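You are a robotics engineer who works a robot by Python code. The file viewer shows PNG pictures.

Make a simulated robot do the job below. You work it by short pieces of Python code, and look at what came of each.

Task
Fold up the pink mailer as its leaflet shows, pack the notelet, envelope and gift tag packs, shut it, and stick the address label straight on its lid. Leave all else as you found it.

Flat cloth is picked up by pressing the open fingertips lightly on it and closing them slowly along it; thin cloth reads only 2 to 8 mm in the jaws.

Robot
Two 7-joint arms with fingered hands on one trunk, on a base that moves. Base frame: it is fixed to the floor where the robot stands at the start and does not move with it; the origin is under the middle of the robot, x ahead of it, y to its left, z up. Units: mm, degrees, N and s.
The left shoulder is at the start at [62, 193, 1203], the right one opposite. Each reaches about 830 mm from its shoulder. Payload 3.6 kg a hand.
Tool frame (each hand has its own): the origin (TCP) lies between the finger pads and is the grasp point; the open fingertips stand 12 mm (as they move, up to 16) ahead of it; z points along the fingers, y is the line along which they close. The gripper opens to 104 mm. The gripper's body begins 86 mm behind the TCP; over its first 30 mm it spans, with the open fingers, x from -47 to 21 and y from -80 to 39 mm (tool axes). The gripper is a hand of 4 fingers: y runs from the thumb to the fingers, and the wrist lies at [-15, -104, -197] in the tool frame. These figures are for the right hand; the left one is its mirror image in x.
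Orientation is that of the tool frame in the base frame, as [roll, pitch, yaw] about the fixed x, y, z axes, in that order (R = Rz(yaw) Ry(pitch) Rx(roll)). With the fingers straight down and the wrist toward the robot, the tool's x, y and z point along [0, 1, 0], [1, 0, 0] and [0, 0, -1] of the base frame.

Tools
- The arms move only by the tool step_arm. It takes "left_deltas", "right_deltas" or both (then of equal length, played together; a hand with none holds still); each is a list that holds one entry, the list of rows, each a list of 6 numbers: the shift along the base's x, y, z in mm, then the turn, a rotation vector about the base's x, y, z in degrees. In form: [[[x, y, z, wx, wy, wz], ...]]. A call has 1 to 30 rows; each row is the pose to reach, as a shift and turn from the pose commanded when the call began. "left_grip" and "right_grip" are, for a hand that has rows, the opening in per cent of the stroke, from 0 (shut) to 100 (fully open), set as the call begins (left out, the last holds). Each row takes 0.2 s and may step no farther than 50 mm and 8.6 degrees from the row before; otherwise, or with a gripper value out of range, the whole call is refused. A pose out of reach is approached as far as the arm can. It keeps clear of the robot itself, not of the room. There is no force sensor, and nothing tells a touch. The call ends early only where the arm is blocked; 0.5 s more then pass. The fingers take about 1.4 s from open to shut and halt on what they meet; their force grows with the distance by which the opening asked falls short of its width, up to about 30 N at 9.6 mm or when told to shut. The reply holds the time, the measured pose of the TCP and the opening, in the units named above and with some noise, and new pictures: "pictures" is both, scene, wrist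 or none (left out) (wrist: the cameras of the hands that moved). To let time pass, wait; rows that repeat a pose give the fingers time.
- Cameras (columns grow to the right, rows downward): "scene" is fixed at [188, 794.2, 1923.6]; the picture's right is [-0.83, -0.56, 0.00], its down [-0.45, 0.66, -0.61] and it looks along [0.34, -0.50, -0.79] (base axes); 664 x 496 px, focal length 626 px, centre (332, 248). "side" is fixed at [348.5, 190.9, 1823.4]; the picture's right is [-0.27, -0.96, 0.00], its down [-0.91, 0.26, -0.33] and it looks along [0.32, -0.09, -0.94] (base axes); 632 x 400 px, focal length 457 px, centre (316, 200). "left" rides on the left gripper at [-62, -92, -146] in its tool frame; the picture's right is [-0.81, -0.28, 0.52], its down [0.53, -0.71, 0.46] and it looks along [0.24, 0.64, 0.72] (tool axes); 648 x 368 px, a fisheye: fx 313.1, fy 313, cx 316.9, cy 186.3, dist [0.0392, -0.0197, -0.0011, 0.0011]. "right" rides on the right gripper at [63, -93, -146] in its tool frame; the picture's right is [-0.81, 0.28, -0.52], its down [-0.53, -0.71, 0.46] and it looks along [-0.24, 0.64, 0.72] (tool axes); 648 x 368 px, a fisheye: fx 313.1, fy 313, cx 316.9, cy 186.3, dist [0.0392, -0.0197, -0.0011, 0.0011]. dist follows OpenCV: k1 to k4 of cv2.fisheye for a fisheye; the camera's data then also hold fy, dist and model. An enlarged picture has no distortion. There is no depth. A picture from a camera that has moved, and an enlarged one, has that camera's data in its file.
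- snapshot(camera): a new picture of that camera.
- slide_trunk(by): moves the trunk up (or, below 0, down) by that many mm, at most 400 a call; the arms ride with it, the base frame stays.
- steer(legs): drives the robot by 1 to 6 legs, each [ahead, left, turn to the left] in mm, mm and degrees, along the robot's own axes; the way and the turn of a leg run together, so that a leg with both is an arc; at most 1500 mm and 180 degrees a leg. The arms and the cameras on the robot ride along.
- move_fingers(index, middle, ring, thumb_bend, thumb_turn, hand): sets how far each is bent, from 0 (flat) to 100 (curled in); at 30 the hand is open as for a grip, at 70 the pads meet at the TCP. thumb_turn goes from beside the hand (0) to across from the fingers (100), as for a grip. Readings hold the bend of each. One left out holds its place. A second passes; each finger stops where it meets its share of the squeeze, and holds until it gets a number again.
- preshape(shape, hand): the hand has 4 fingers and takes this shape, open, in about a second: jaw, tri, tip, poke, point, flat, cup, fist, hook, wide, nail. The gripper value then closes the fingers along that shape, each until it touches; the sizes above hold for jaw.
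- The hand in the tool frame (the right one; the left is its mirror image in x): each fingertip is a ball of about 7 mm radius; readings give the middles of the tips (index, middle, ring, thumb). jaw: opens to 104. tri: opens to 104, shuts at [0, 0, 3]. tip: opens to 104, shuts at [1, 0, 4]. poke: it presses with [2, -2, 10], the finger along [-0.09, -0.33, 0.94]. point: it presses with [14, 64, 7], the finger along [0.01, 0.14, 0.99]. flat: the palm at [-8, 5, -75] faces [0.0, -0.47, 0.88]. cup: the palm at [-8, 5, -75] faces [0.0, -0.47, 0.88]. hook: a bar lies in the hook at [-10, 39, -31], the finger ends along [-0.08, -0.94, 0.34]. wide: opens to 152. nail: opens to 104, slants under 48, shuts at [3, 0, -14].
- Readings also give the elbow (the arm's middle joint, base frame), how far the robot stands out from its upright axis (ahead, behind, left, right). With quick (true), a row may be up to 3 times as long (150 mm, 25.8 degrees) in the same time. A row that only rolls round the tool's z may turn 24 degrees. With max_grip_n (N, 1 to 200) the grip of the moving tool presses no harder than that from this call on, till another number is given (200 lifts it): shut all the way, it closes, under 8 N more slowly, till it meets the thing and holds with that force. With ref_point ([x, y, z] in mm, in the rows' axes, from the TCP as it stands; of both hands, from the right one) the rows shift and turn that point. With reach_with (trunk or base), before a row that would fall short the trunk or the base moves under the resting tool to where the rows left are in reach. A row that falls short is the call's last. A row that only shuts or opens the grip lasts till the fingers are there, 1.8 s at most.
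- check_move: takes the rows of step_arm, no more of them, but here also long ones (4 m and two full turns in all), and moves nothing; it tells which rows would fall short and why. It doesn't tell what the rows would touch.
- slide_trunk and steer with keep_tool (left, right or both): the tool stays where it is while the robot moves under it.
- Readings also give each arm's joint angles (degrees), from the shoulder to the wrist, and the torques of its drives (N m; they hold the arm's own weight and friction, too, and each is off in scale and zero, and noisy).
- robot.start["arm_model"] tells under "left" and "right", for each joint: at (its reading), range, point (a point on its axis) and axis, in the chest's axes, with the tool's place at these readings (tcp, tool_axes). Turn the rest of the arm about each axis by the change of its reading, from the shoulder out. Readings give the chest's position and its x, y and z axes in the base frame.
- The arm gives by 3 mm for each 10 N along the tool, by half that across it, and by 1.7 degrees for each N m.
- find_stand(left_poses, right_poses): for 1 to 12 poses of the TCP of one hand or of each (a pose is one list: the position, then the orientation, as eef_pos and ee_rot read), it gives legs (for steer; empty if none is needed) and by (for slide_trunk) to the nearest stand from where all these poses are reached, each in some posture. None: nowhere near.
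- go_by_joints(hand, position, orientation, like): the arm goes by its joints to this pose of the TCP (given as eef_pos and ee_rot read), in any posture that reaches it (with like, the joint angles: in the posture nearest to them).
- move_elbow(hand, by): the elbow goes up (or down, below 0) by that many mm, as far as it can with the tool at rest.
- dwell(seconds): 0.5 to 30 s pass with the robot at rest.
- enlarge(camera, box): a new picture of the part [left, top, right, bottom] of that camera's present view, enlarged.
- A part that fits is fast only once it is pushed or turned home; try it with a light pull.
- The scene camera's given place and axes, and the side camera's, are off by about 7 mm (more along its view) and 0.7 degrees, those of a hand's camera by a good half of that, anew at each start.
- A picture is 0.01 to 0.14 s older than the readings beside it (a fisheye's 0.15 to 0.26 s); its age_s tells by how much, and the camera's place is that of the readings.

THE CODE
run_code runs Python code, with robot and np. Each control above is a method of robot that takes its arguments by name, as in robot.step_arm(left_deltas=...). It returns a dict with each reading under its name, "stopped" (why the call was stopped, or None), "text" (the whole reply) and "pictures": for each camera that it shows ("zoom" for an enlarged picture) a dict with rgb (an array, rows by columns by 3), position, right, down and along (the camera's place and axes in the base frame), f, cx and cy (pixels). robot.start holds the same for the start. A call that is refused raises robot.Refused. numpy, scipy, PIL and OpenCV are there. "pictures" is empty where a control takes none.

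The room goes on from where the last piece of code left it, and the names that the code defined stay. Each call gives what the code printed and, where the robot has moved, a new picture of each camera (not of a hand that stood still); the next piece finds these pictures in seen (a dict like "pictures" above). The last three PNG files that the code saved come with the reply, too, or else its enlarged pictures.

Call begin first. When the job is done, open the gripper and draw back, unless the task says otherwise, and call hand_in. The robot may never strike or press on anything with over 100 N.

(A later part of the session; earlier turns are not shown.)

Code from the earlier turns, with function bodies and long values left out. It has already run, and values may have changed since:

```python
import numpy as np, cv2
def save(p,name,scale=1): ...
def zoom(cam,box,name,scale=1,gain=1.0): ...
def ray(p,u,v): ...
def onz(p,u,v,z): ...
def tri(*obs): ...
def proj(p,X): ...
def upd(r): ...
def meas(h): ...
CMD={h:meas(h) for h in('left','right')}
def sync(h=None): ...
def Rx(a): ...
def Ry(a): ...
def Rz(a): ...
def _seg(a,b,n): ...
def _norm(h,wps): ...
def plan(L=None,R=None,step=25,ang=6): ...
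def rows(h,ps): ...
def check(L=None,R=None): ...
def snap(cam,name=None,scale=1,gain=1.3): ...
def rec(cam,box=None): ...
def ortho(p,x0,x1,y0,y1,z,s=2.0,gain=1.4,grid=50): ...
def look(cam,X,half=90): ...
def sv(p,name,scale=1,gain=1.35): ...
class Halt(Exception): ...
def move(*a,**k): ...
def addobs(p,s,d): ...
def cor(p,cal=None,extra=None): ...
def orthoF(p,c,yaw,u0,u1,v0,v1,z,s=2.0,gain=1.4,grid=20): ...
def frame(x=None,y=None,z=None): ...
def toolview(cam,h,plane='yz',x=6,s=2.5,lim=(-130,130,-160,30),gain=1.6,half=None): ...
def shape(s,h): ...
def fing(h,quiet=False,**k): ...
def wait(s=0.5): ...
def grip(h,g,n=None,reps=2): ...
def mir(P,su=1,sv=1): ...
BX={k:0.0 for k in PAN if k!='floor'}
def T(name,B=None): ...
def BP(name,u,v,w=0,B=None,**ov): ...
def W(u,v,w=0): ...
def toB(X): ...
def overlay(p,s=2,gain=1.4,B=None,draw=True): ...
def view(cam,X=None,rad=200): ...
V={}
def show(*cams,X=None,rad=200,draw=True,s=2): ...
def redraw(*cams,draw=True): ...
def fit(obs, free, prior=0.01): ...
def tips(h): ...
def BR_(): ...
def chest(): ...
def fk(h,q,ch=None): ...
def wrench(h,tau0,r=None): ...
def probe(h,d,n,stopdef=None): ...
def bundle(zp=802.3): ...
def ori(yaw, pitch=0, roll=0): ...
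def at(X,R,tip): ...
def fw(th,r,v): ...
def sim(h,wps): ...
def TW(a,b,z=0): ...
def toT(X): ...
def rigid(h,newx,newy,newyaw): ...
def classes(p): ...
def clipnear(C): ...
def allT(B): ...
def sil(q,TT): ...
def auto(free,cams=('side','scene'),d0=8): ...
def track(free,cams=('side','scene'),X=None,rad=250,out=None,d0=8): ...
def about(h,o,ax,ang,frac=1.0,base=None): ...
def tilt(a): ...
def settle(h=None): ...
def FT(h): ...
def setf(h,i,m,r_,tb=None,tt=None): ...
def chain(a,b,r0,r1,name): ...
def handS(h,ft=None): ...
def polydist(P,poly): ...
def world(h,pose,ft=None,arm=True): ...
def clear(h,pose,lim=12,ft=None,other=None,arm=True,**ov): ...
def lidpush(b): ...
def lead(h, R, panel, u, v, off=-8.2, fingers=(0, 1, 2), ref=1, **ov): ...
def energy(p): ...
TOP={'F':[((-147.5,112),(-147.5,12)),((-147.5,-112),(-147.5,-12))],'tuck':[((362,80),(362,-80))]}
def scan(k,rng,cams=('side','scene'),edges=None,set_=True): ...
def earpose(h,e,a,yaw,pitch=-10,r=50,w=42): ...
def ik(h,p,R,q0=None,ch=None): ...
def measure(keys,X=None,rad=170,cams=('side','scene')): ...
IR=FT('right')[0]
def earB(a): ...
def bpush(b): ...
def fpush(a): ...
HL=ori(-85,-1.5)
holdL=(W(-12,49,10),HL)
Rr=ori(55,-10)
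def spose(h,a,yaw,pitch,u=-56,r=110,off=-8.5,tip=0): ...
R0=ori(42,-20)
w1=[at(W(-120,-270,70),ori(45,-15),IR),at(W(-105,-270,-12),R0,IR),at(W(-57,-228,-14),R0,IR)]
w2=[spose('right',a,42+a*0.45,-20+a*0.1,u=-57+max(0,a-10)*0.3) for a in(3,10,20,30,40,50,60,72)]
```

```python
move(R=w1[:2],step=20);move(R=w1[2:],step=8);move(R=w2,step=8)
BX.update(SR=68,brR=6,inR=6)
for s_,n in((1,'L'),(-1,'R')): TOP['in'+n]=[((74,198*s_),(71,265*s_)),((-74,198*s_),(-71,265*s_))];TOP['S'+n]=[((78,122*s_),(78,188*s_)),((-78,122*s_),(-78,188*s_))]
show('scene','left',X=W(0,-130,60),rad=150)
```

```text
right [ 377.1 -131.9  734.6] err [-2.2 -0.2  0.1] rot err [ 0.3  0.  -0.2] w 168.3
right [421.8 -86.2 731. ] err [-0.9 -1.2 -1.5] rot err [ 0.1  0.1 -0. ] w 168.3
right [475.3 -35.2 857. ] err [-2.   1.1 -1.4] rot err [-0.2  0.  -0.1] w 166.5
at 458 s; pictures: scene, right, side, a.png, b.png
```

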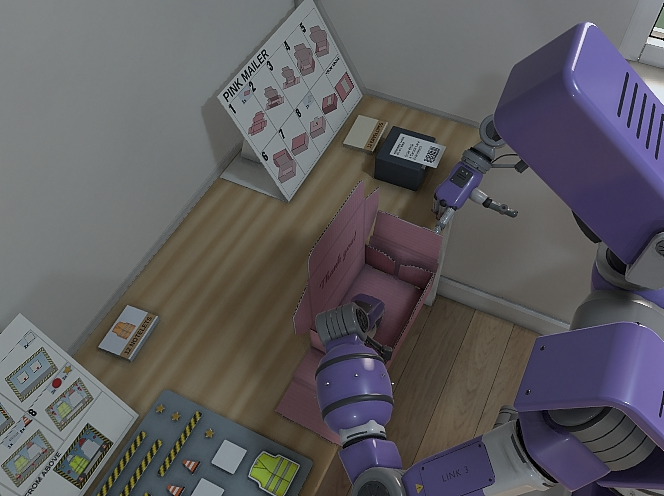

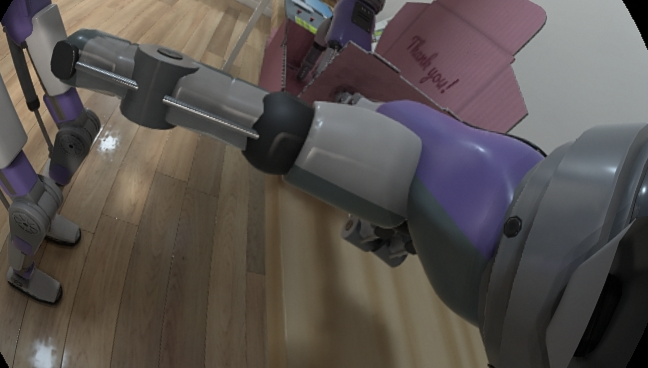

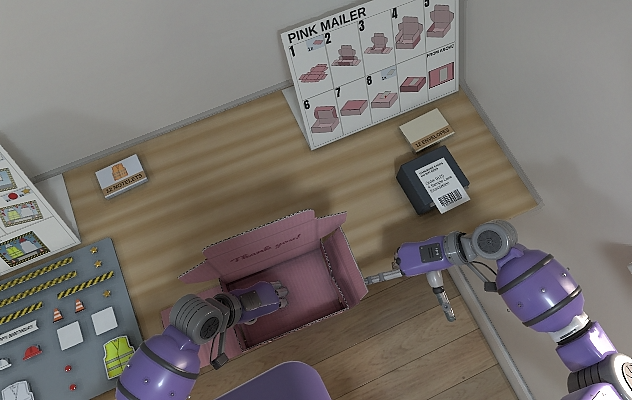

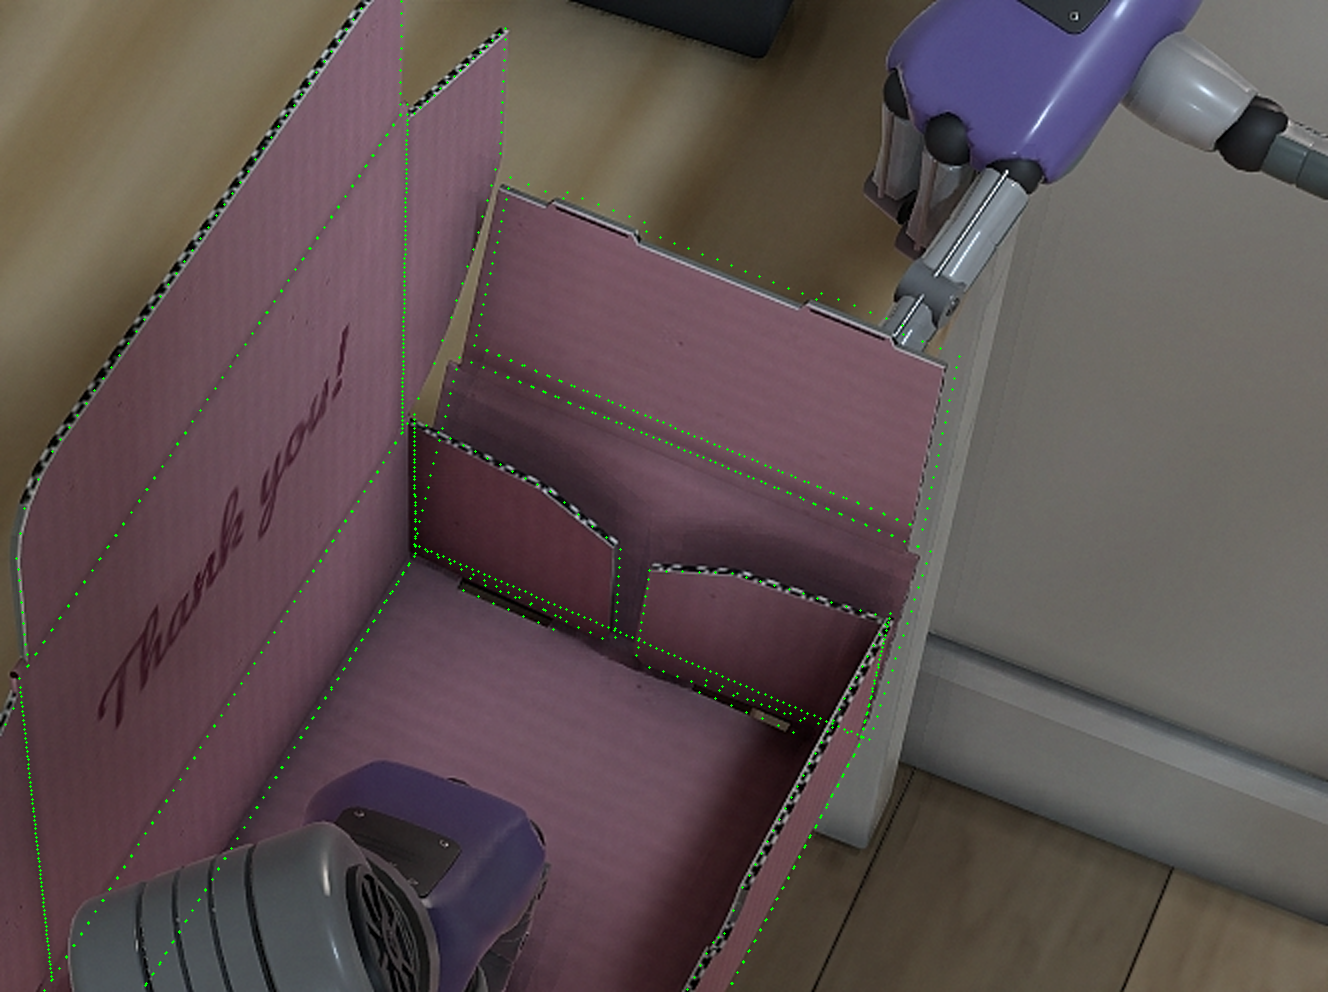

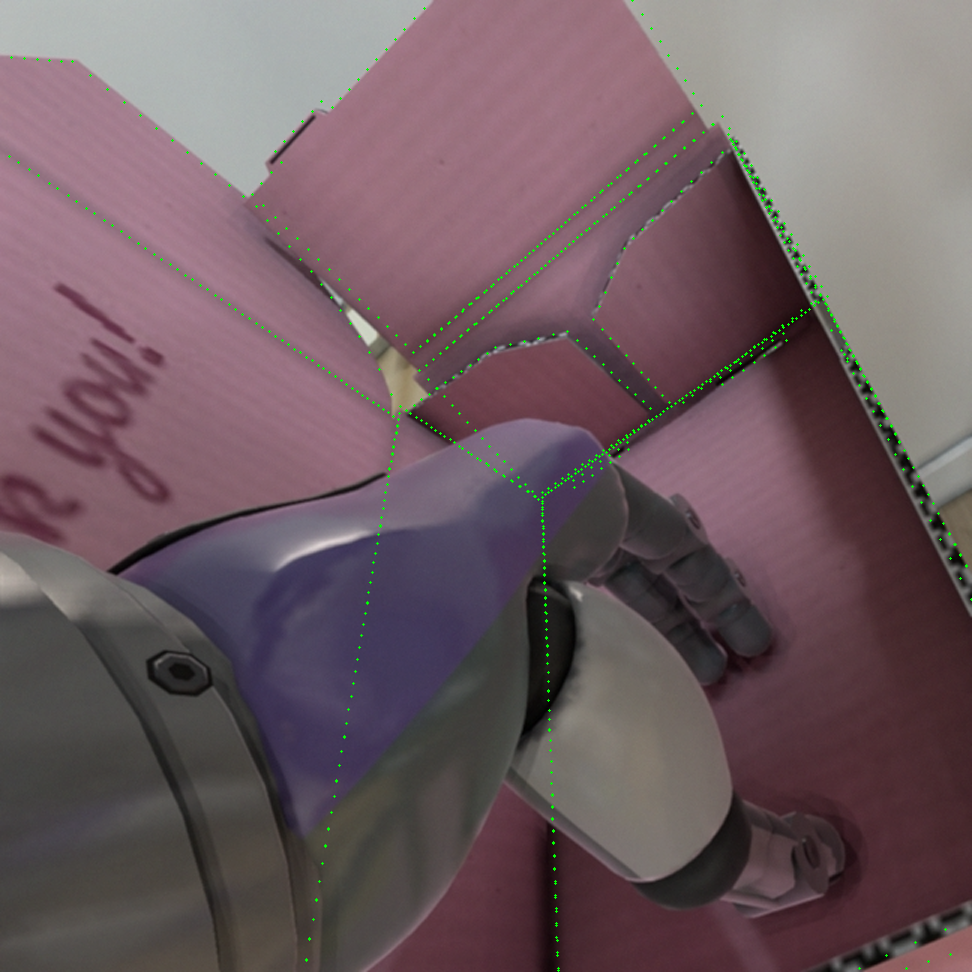

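```python
move(R=[spose('right',55,75,-14,u=-30,r=112)],step=8)
setf('right',25,27,24,70,100)
track([],X=W(0,0,60),rad=260,d0=2,out=[]) if False else None
def sw(h,s,w,u=-6):
    sg=1 if h=='left' else -1
    return W(u,sg*(118-s),w)
def rollR(h,phi): return ori(90 if h=='right' else -90,-phi)
def tipat(h,s,w,phi,k=1,u=None):
    R=rollR(h,phi);ft=FT(h)[k];p=at(sw(h,s,w),R,ft)[0];q=toB(p);q[0]=-8 if u is None else u;return (W(*q),R)
def arcpt(b,r=56): 
    b=np.radians(b);return 3+r*np.sin(b)-8.2*np.cos(b),74+r*np.cos(b)+8.2*np.sin(b)
def sidept(a,r=128):
    a=np.radians(a);return -r*np.cos(a)-8.2*np.sin(a),r*np.sin(a)-8.2*np.cos(a)
wa=[tipat('right',*sidept(a),20) for a in(50,60,70,80,90)]
wb=[tipat('right',*arcpt(b),20) for b in(15,30,45,60,75,90)]
for w,a in zip(wa,(50,60,70,80,90)): clear('right',w,12,other=CMD['left'],SR=a,brR=0,inR=0)
for w,b in zip(wb,(15,30,45,60,75,90)): clear('right',w,12,other=CMD['left'],SR=90,brR=b/2,inR=b/2)
r=check(R=wa+wb)
for c in('side','scene'): V[c]=view(c,W(0,-100,60),170)
BX.update(brR=0,inR=0);scan('SR',np.arange(20,80,1.),edges=['SR','inR']);redraw('scene')
```

```text
right [489.4 -62.2 838.5] err [-2.2  2.8 -2. ] rot err [ 0.2  0.1 -0.3] w 170.0
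right [26.0, 27.0, 24.0, 72.0, 100.0] [[7.2, 64.1, 1.3], [-11.3, 64.2, 3.8], [-29.0, 68.3, -2.8], [-0.2, -8.7, 3.4]]
inR:ring2 -8 | inR:ring3 -8 | inR:middle2 -7 | inR:middle3 -7 | inR:index3 -1 | inR:index2 0
inR:ring3 -5 | inR:ring2 -5 | inR:middle2 -4 | inR:middle3 -4 | inR:index3 -0 | inR:index2 3
inR:ring3 -4 | inR:ring2 -2 | inR:middle2 -1 | inR:middle3 -1 | inR:index3 0 | inR:index2 6
inR:ring3 -3 | inR:middle3 0 | inR:index3 0 | inR:middle2 2 | inR:ring2 2 | inR:index2 9
inR:ring3 -2 | inR:middle3 0 | inR:index3 1 | inR:middle2 5 | inR:ring2 6 | inR:index2 12
inR:middle3 -3 | inR:ring3 -3 | inR:index3 -2 | inR:middle2 6 | inR:ring2 8 | inR:index2 11
inR:middle3 -3 | inR:index3 -1 | inR:ring3 -1 | inR:middle2 10
inR:middle3 -3 | inR:index3 -0 | inR:ring3 1
inR:middle3 -3 | inR:index3 -0 | inR:ring3 3
inR:middle3 -2 | inR:index3 0 | inR:ring3 5 | SR:thumb3 5 | brR:thumb3 5 | inR:thumb3 10
inR:middle3 -2 | inR:index3 0 | SR:thumb3 1 | inR:ring3 6 | brR:thumb3 8 | inR:index2 11 | eFR:thumb3 12
every row is in reach
right fingertips at the last pose, as now bent (base frame): [[491.0, 155.0, 885.0], [509.0, 158.0, 883.0], [527.0, 161.0, 890.0], [505.0, 89.0, 859.0]]
scan SR 49.0 score 9.6 median 5.5
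at 465 s; pictures: scene, right, side, a.png
```

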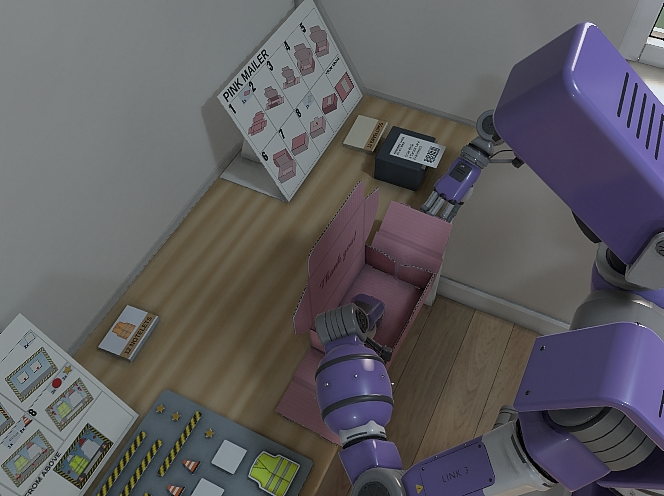

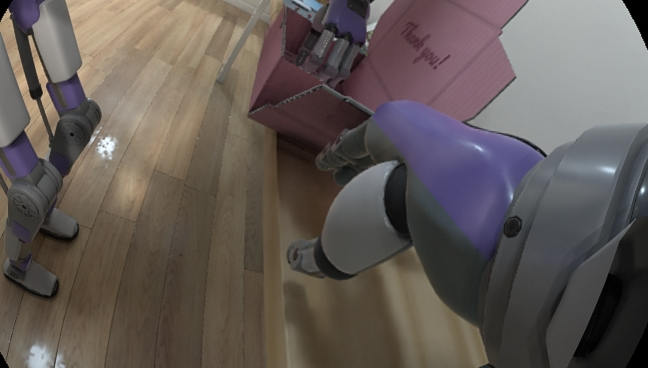

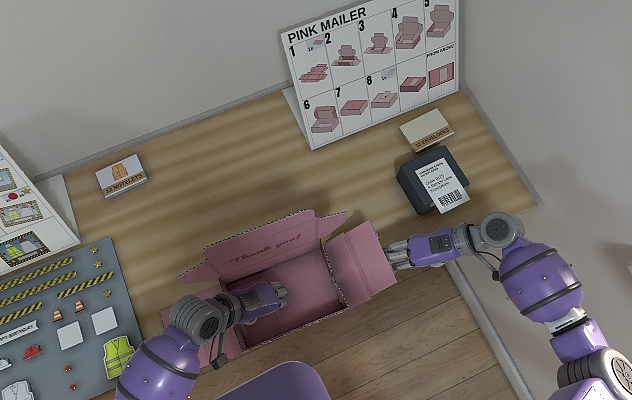

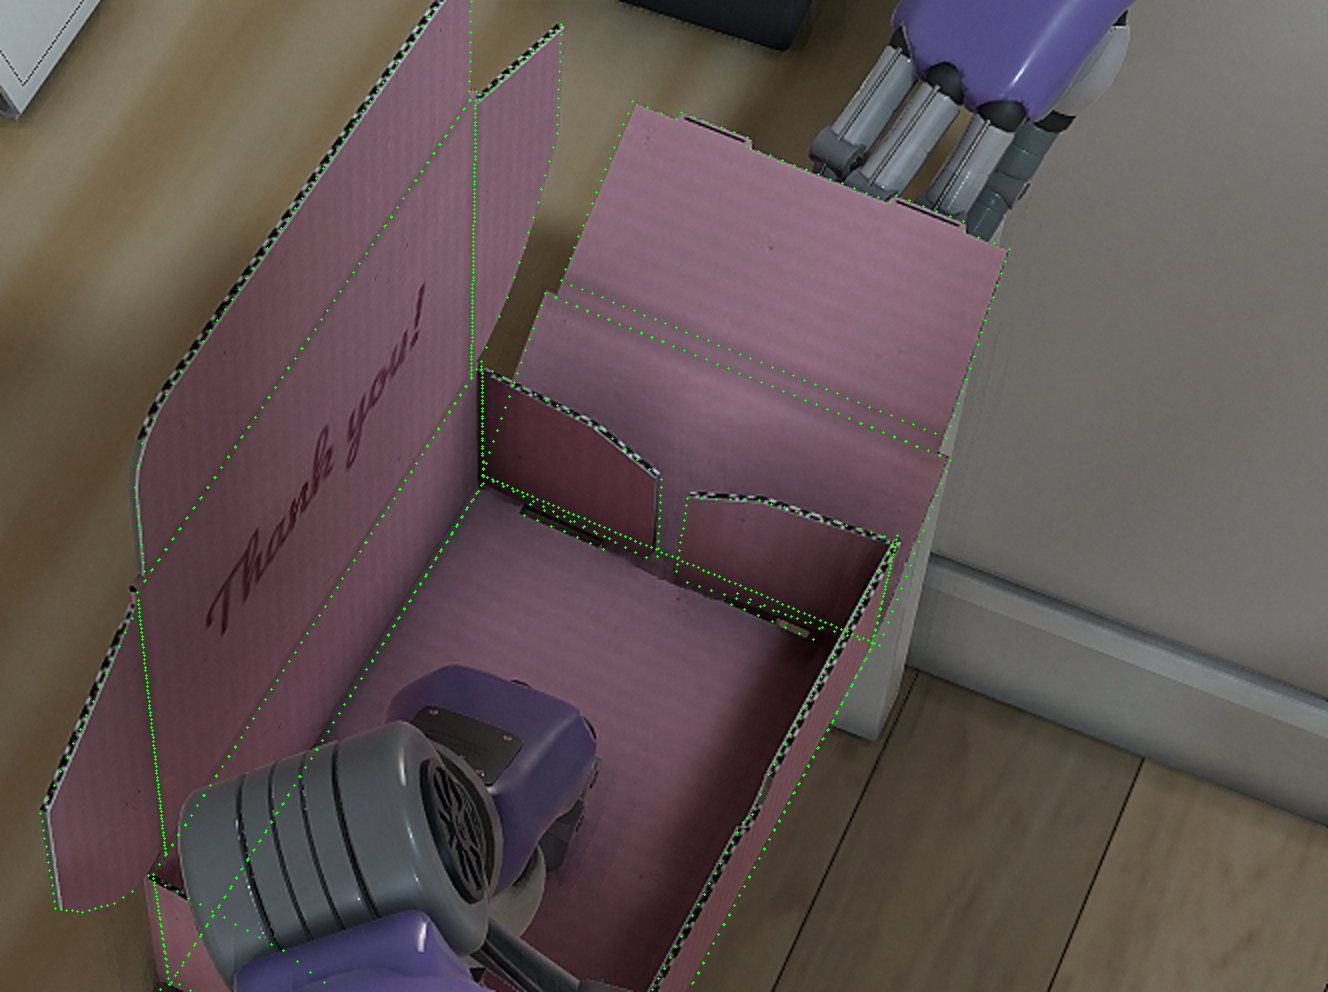

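```python
move(R=wa,step=7);move(R=wb[:3],step=6)
BX.update(SR=90,brR=22,inR=22)
show('scene','left','side',X=W(0,-100,70),rad=130)
```

```text
right [510.2  28.3 910.1] err [-2.1 -0.  -1. ] rot err [-0.   0.1 -0.1] w 57.6
right [506.3  72.9 902.9] err [-1.4 -0.2  0.4] rot err [0.2 0.  0. ] w 57.6
at 472 s; pictures: scene, right, side, a.png, b.png, c.png
```

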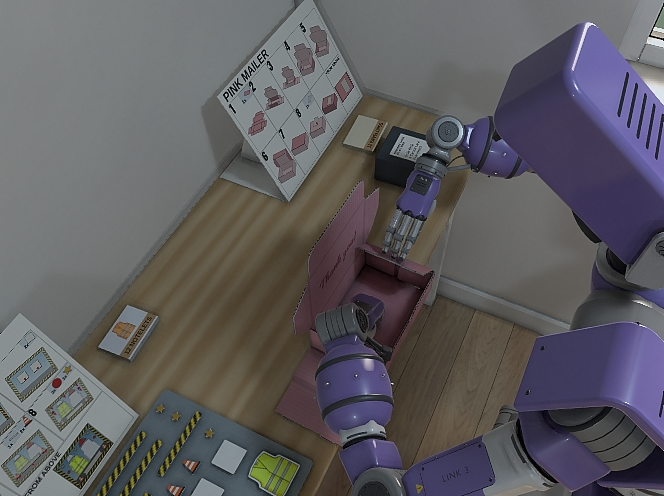

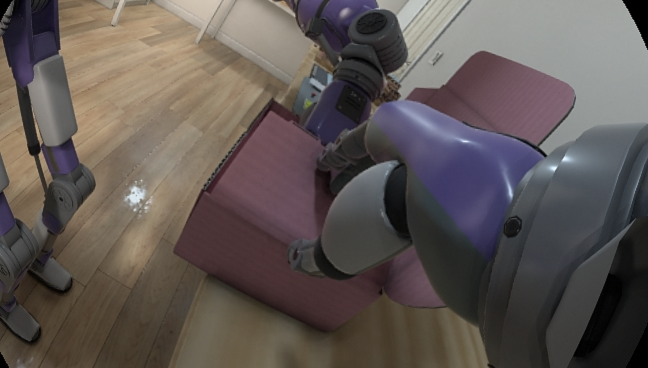

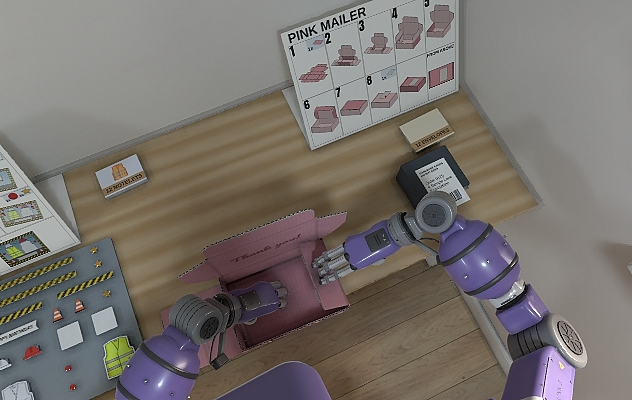

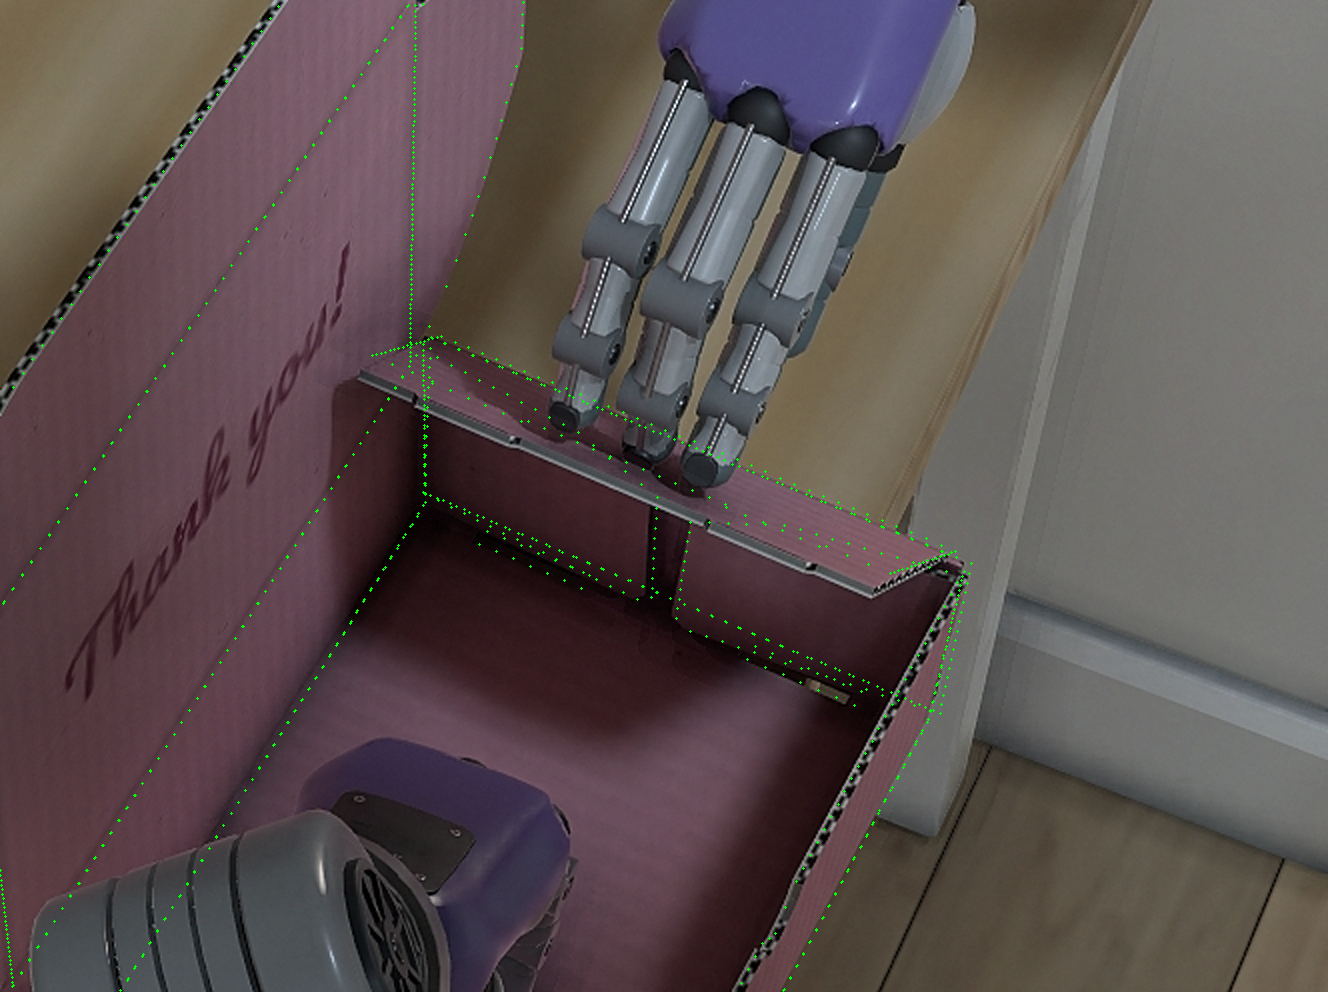

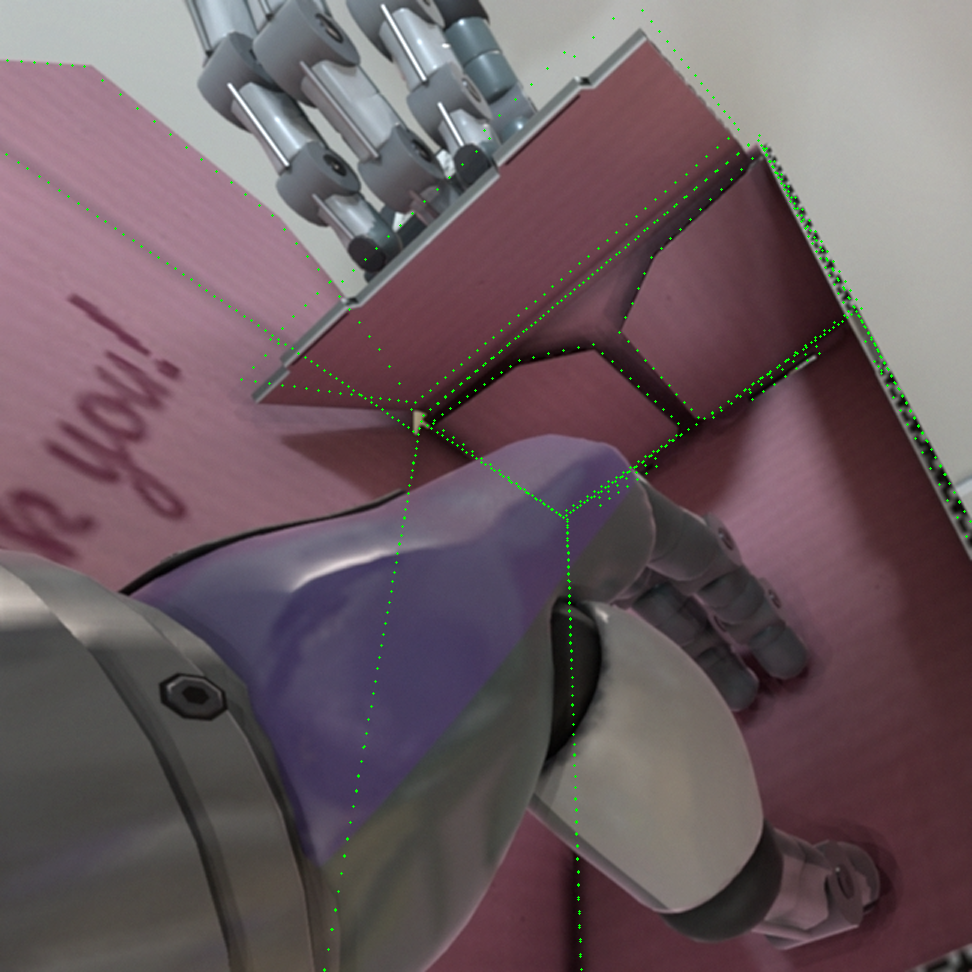

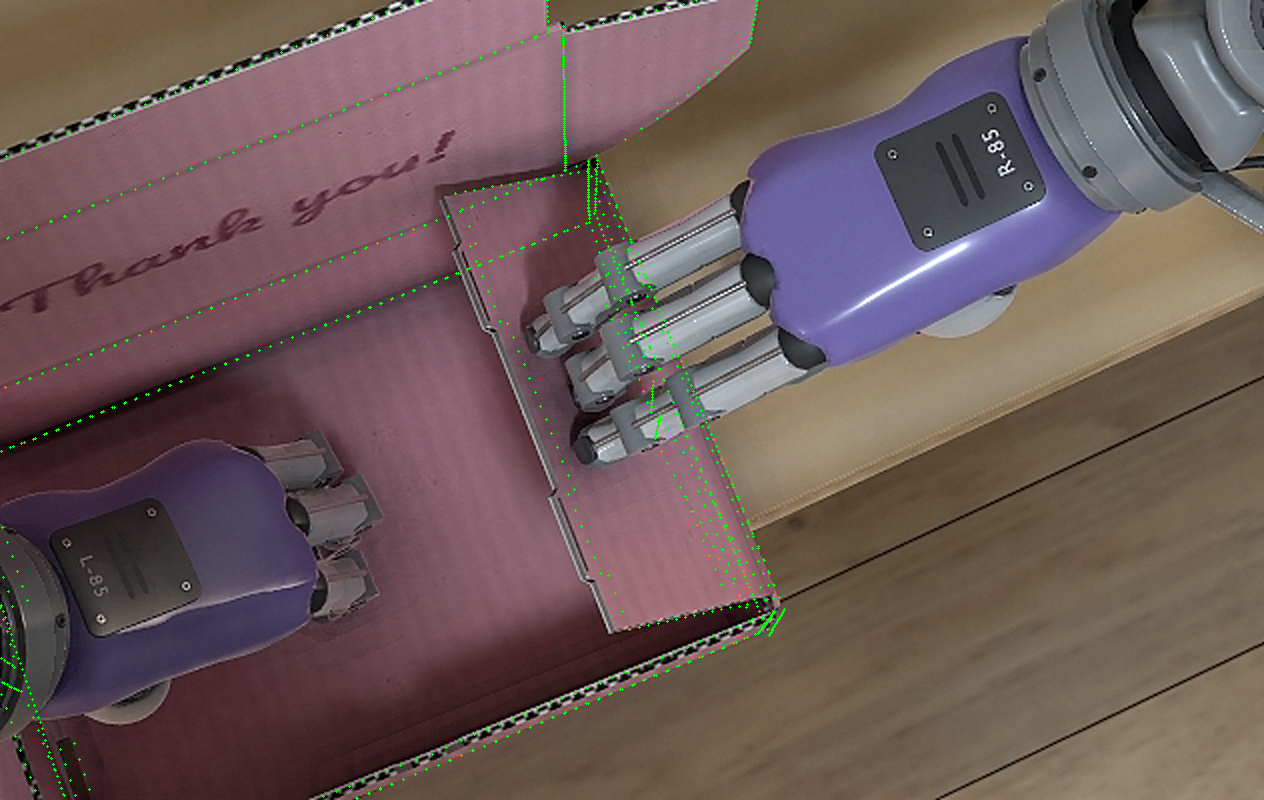

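```python
d=BR_().apply([0,1.2,0]);BX['x']+=d[0];BX['y']+=d[1]
wb=[tipat('right',*arcpt(b),20) for b in(60,75,90)]
move(R=wb,step=6)
def thumbat(h,s,w,phi): return tipat(h,s,w,phi,k=3)
print(toB(tips('right')))
move(R=[thumbat('right',-8.5,48,20),thumbat('right',-8.5,30,20)],step=5)
print(toB(tips('right')))
BX.update(brR=60,inR=60)
show('scene','left',X=W(0,-90,60),rad=120)
```

```text
right [503.4  97.9 870.6] err [-1.3 -4.4  3.4] rot err [ 0.  -0.1  0. ] w 63.5
[[ -18.8  -53.3   95.9]
 [   2.3  -52.1   96.4]
 [  18.2  -55.    95.7]
 [  -9.4 -124.3   65.7]]
right [505.6  92.5 838.8] err [ 0.2 -3.4  3.9] rot err [ 0.3 -0.2 -0.2] w 53.5
[[ -15.1  -61.9   61. ]
 [   3.8  -64.3   62.8]
 [  19.9  -61.5   62.9]
 [  -3.8 -126.1   38.2]]
at 477 s; pictures: scene, right, side, a.png, b.png
```

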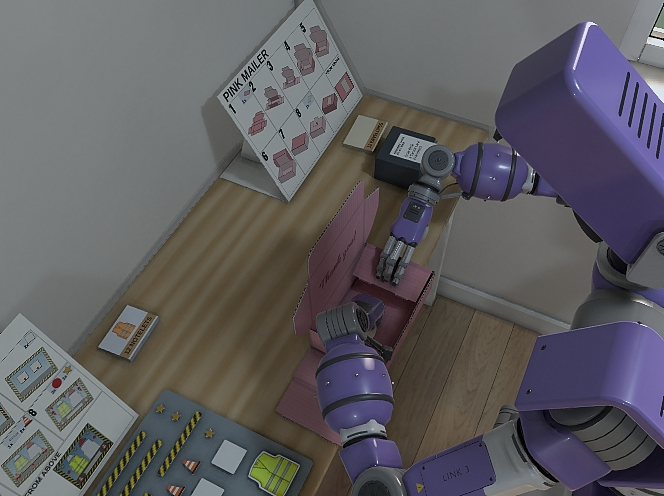

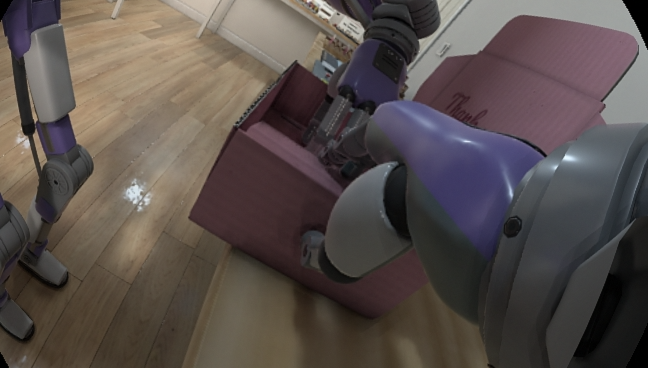

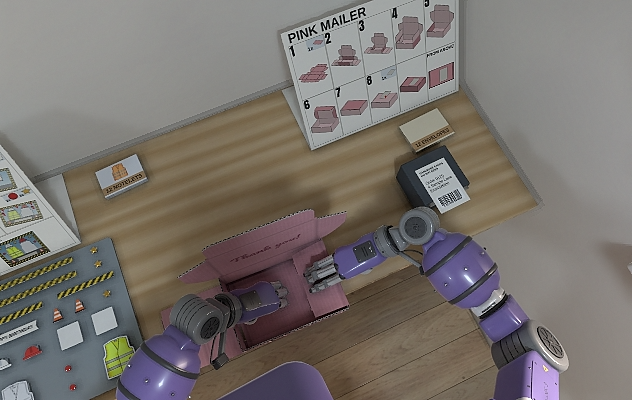

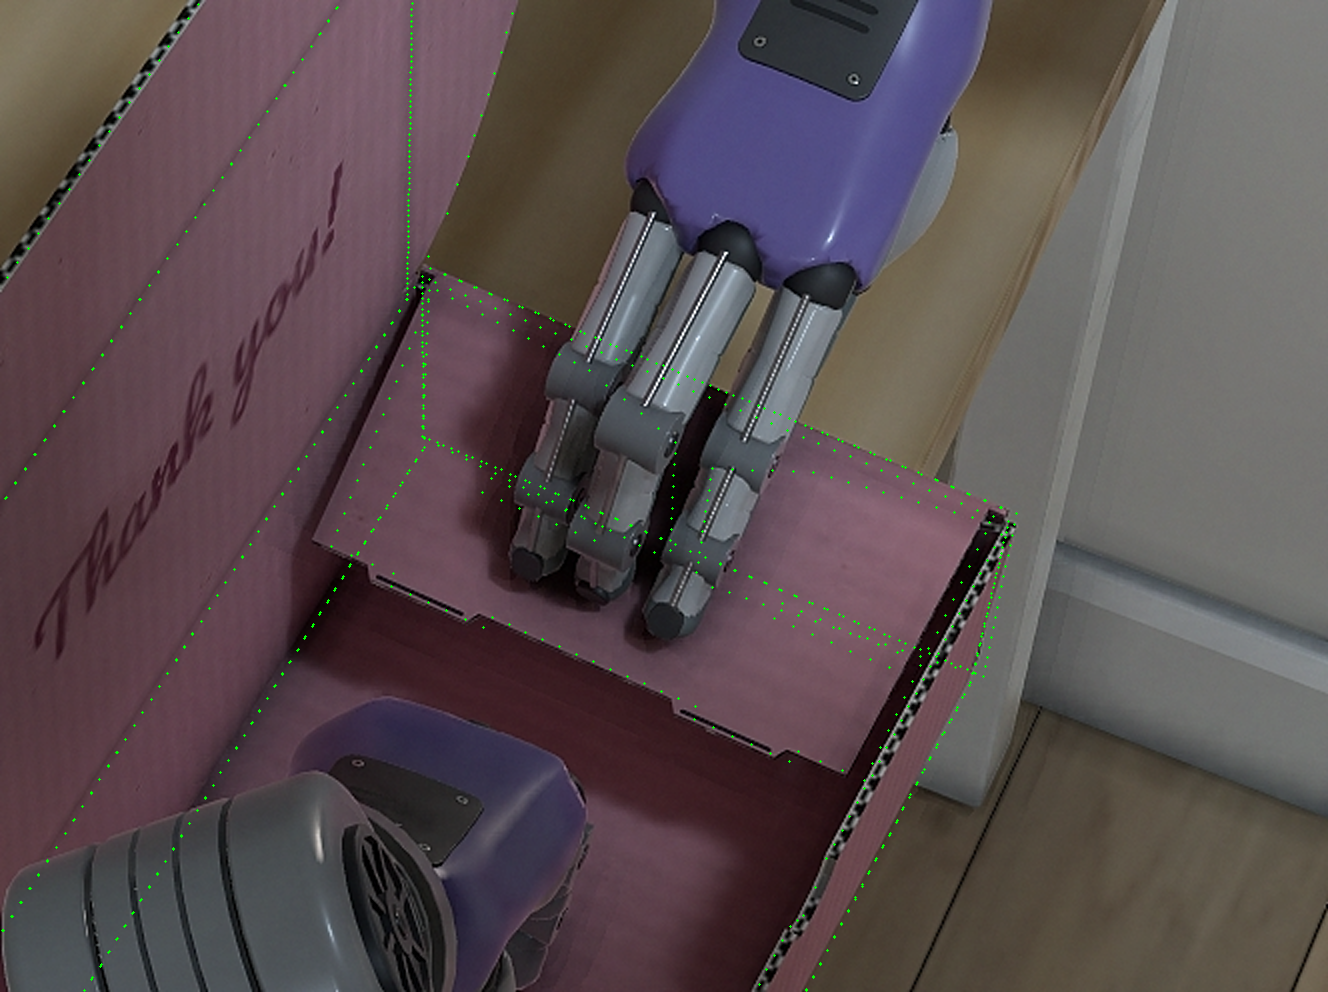

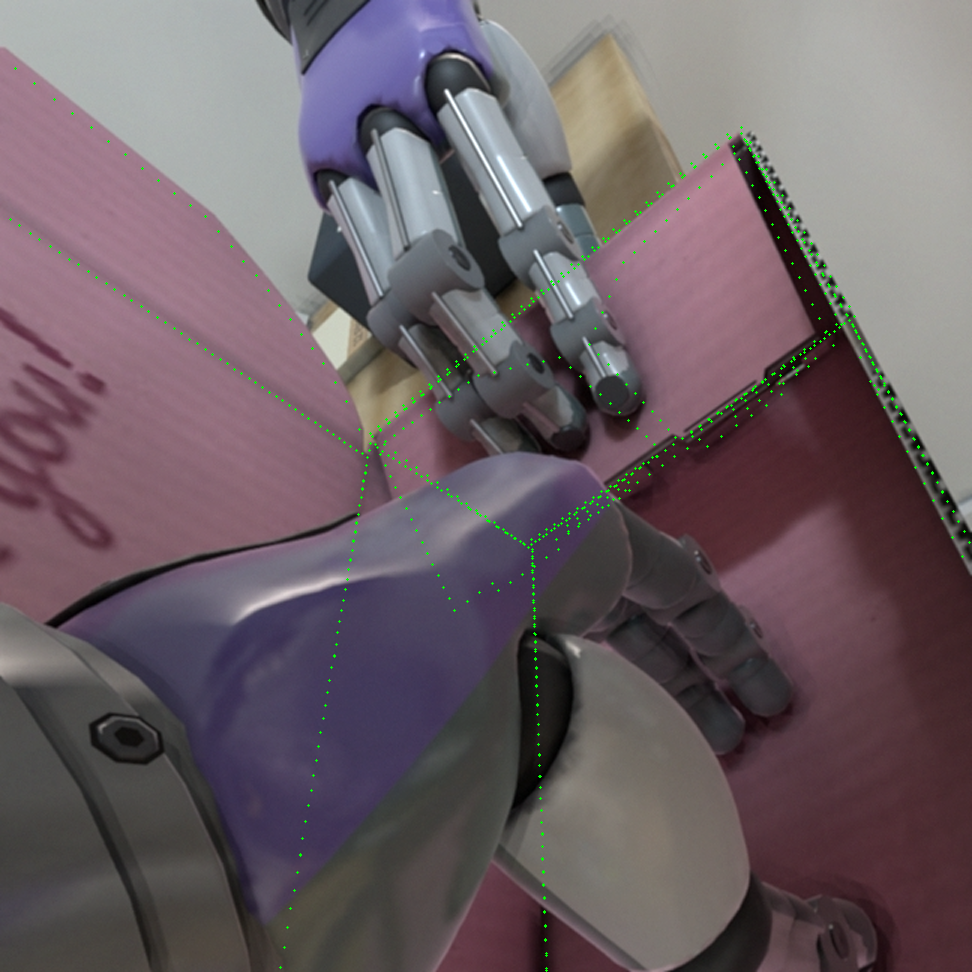

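```python
TH=np.array([-0.2,-8.7,3.4])
def thumbat(h,s,w,phi):
    R=rollR(h,phi);p=at(sw(h,s,w),R,TH)[0];q=toB(p);q[0]=-8;return (W(*q),R)
setf('right',40,41,40);print(toB(tips('right')))
move(R=[thumbat('right',-9.5,20,4)],step=4,ang=2.5);print(toB(tips('right')))
setf('right',55,55,55);print(toB(tips('right')))
BX.update(brR=80,inR=80)
show('scene','left',X=W(0,-90,40),rad=110)
```

```text
right [32.0, 33.0, 39.0, 71.0, 100.0] [[5.6, 54.1, 4.0], [-10.9, 54.0, 1.8], [-29.0, 46.6, 2.7], [3.4, -3.6, 1.6]]
[[ -13.1  -69.9   48.2]
 [   3.4  -70.8   50.3]
 [  21.5  -77.4   47. ]
 [ -10.9 -125.    31. ]]
right [505.   95.1 828.1] err [-0.2 -2.8  2.6] rot err [ 0.  -0.3  0.1] w 44.9
[[ -14.1  -67.6   26.4]
 [   2.3  -67.9   28.6]
 [  20.7  -76.5   27.9]
 [ -15.3 -127.5   25. ]]
right [39.0, 53.0, 55.0, 69.0, 100.0] [[7.7, 41.9, 6.6], [-11.8, 29.0, 4.6], [-26.8, 27.9, 0.0], [2.7, -7.0, 1.5]]
[[ -17.4  -77.8   21.9]
 [   2.1  -90.6   23. ]
 [  17.1  -91.9   27.5]
 [ -12.1 -126.9   23.6]]
at 483 s; pictures: scene, right, side, a.png, b.png
```

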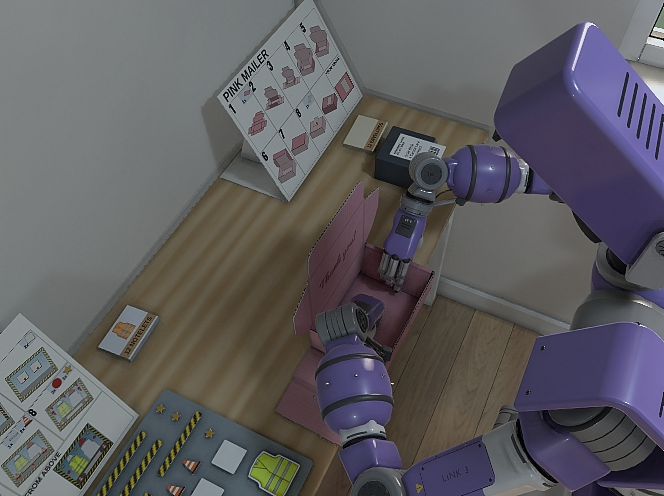

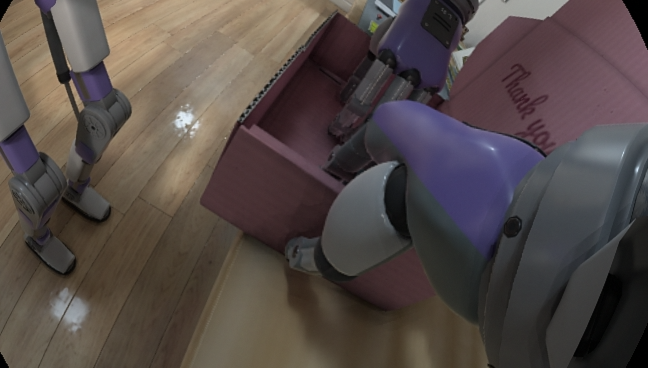

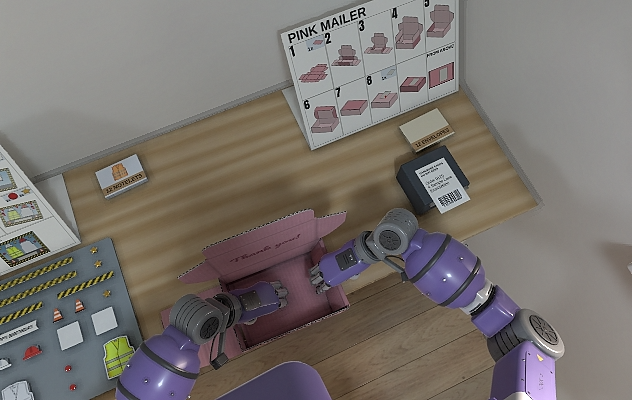

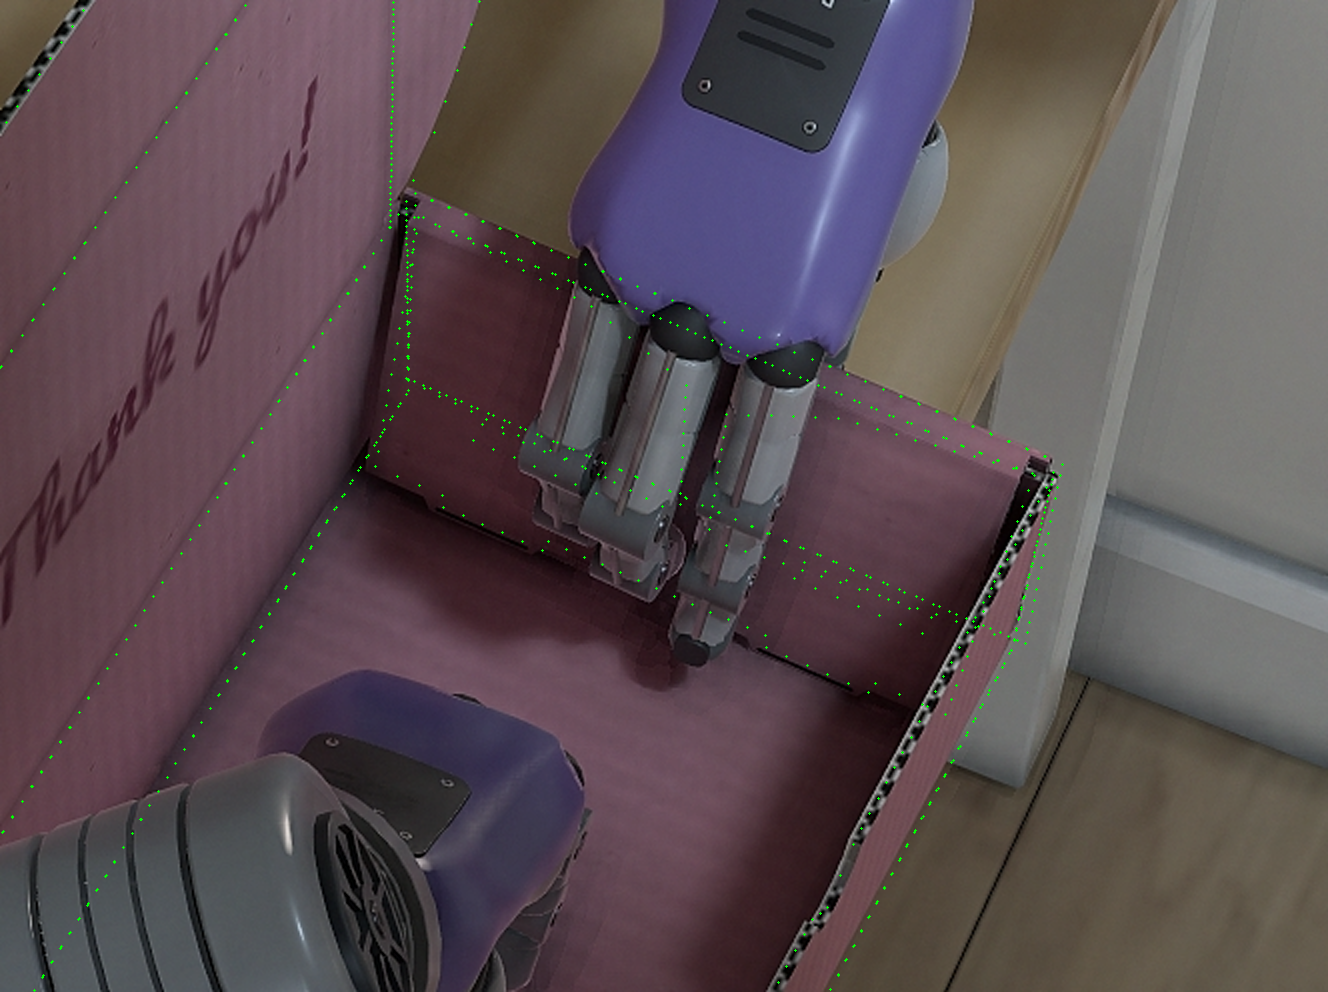

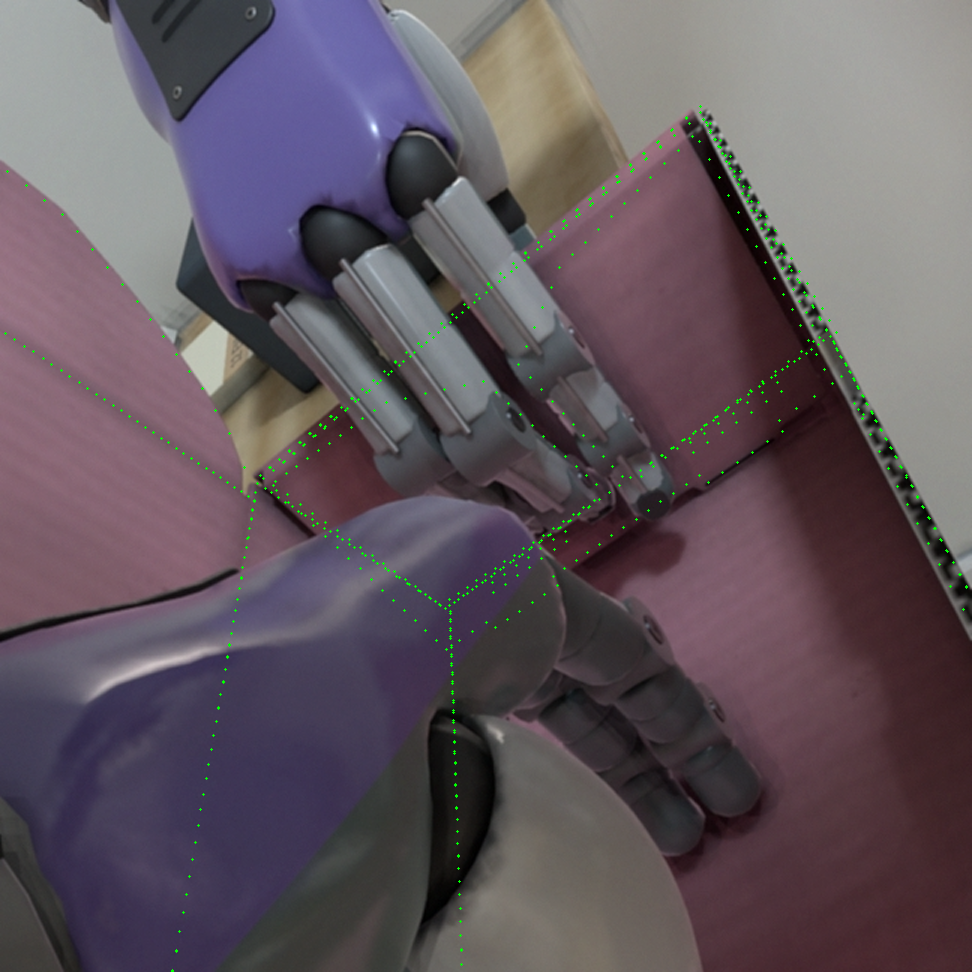

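```python
setf('right',72,72,72);print(toB(tips('right')))
wait(1);print(toB(tips('right')))
BX.update(brR=90,inR=90)
show('scene',X=W(0,-105,30),rad=90,draw=False)
```

```text
right [54.0, 55.0, 57.0, 71.0, 100.0] [[7.6, 22.6, 8.1], [-11.6, 23.3, 7.6], [-29.0, 21.7, 3.2], [0.2, -12.1, 3.9]]
[[ -18.5  -91.4   21.7]
 [   0.7  -90.6   22.4]
 [  18.1  -92.5   26.8]
 [ -10.9 -126.3   23.3]]
[[ -18.5  -91.4   21.7]
 [   0.7  -90.6   22.4]
 [  18.1  -92.5   26.8]
 [ -10.9 -126.3   23.3]]
at 486 s; pictures: scene, right, side, a.png
```

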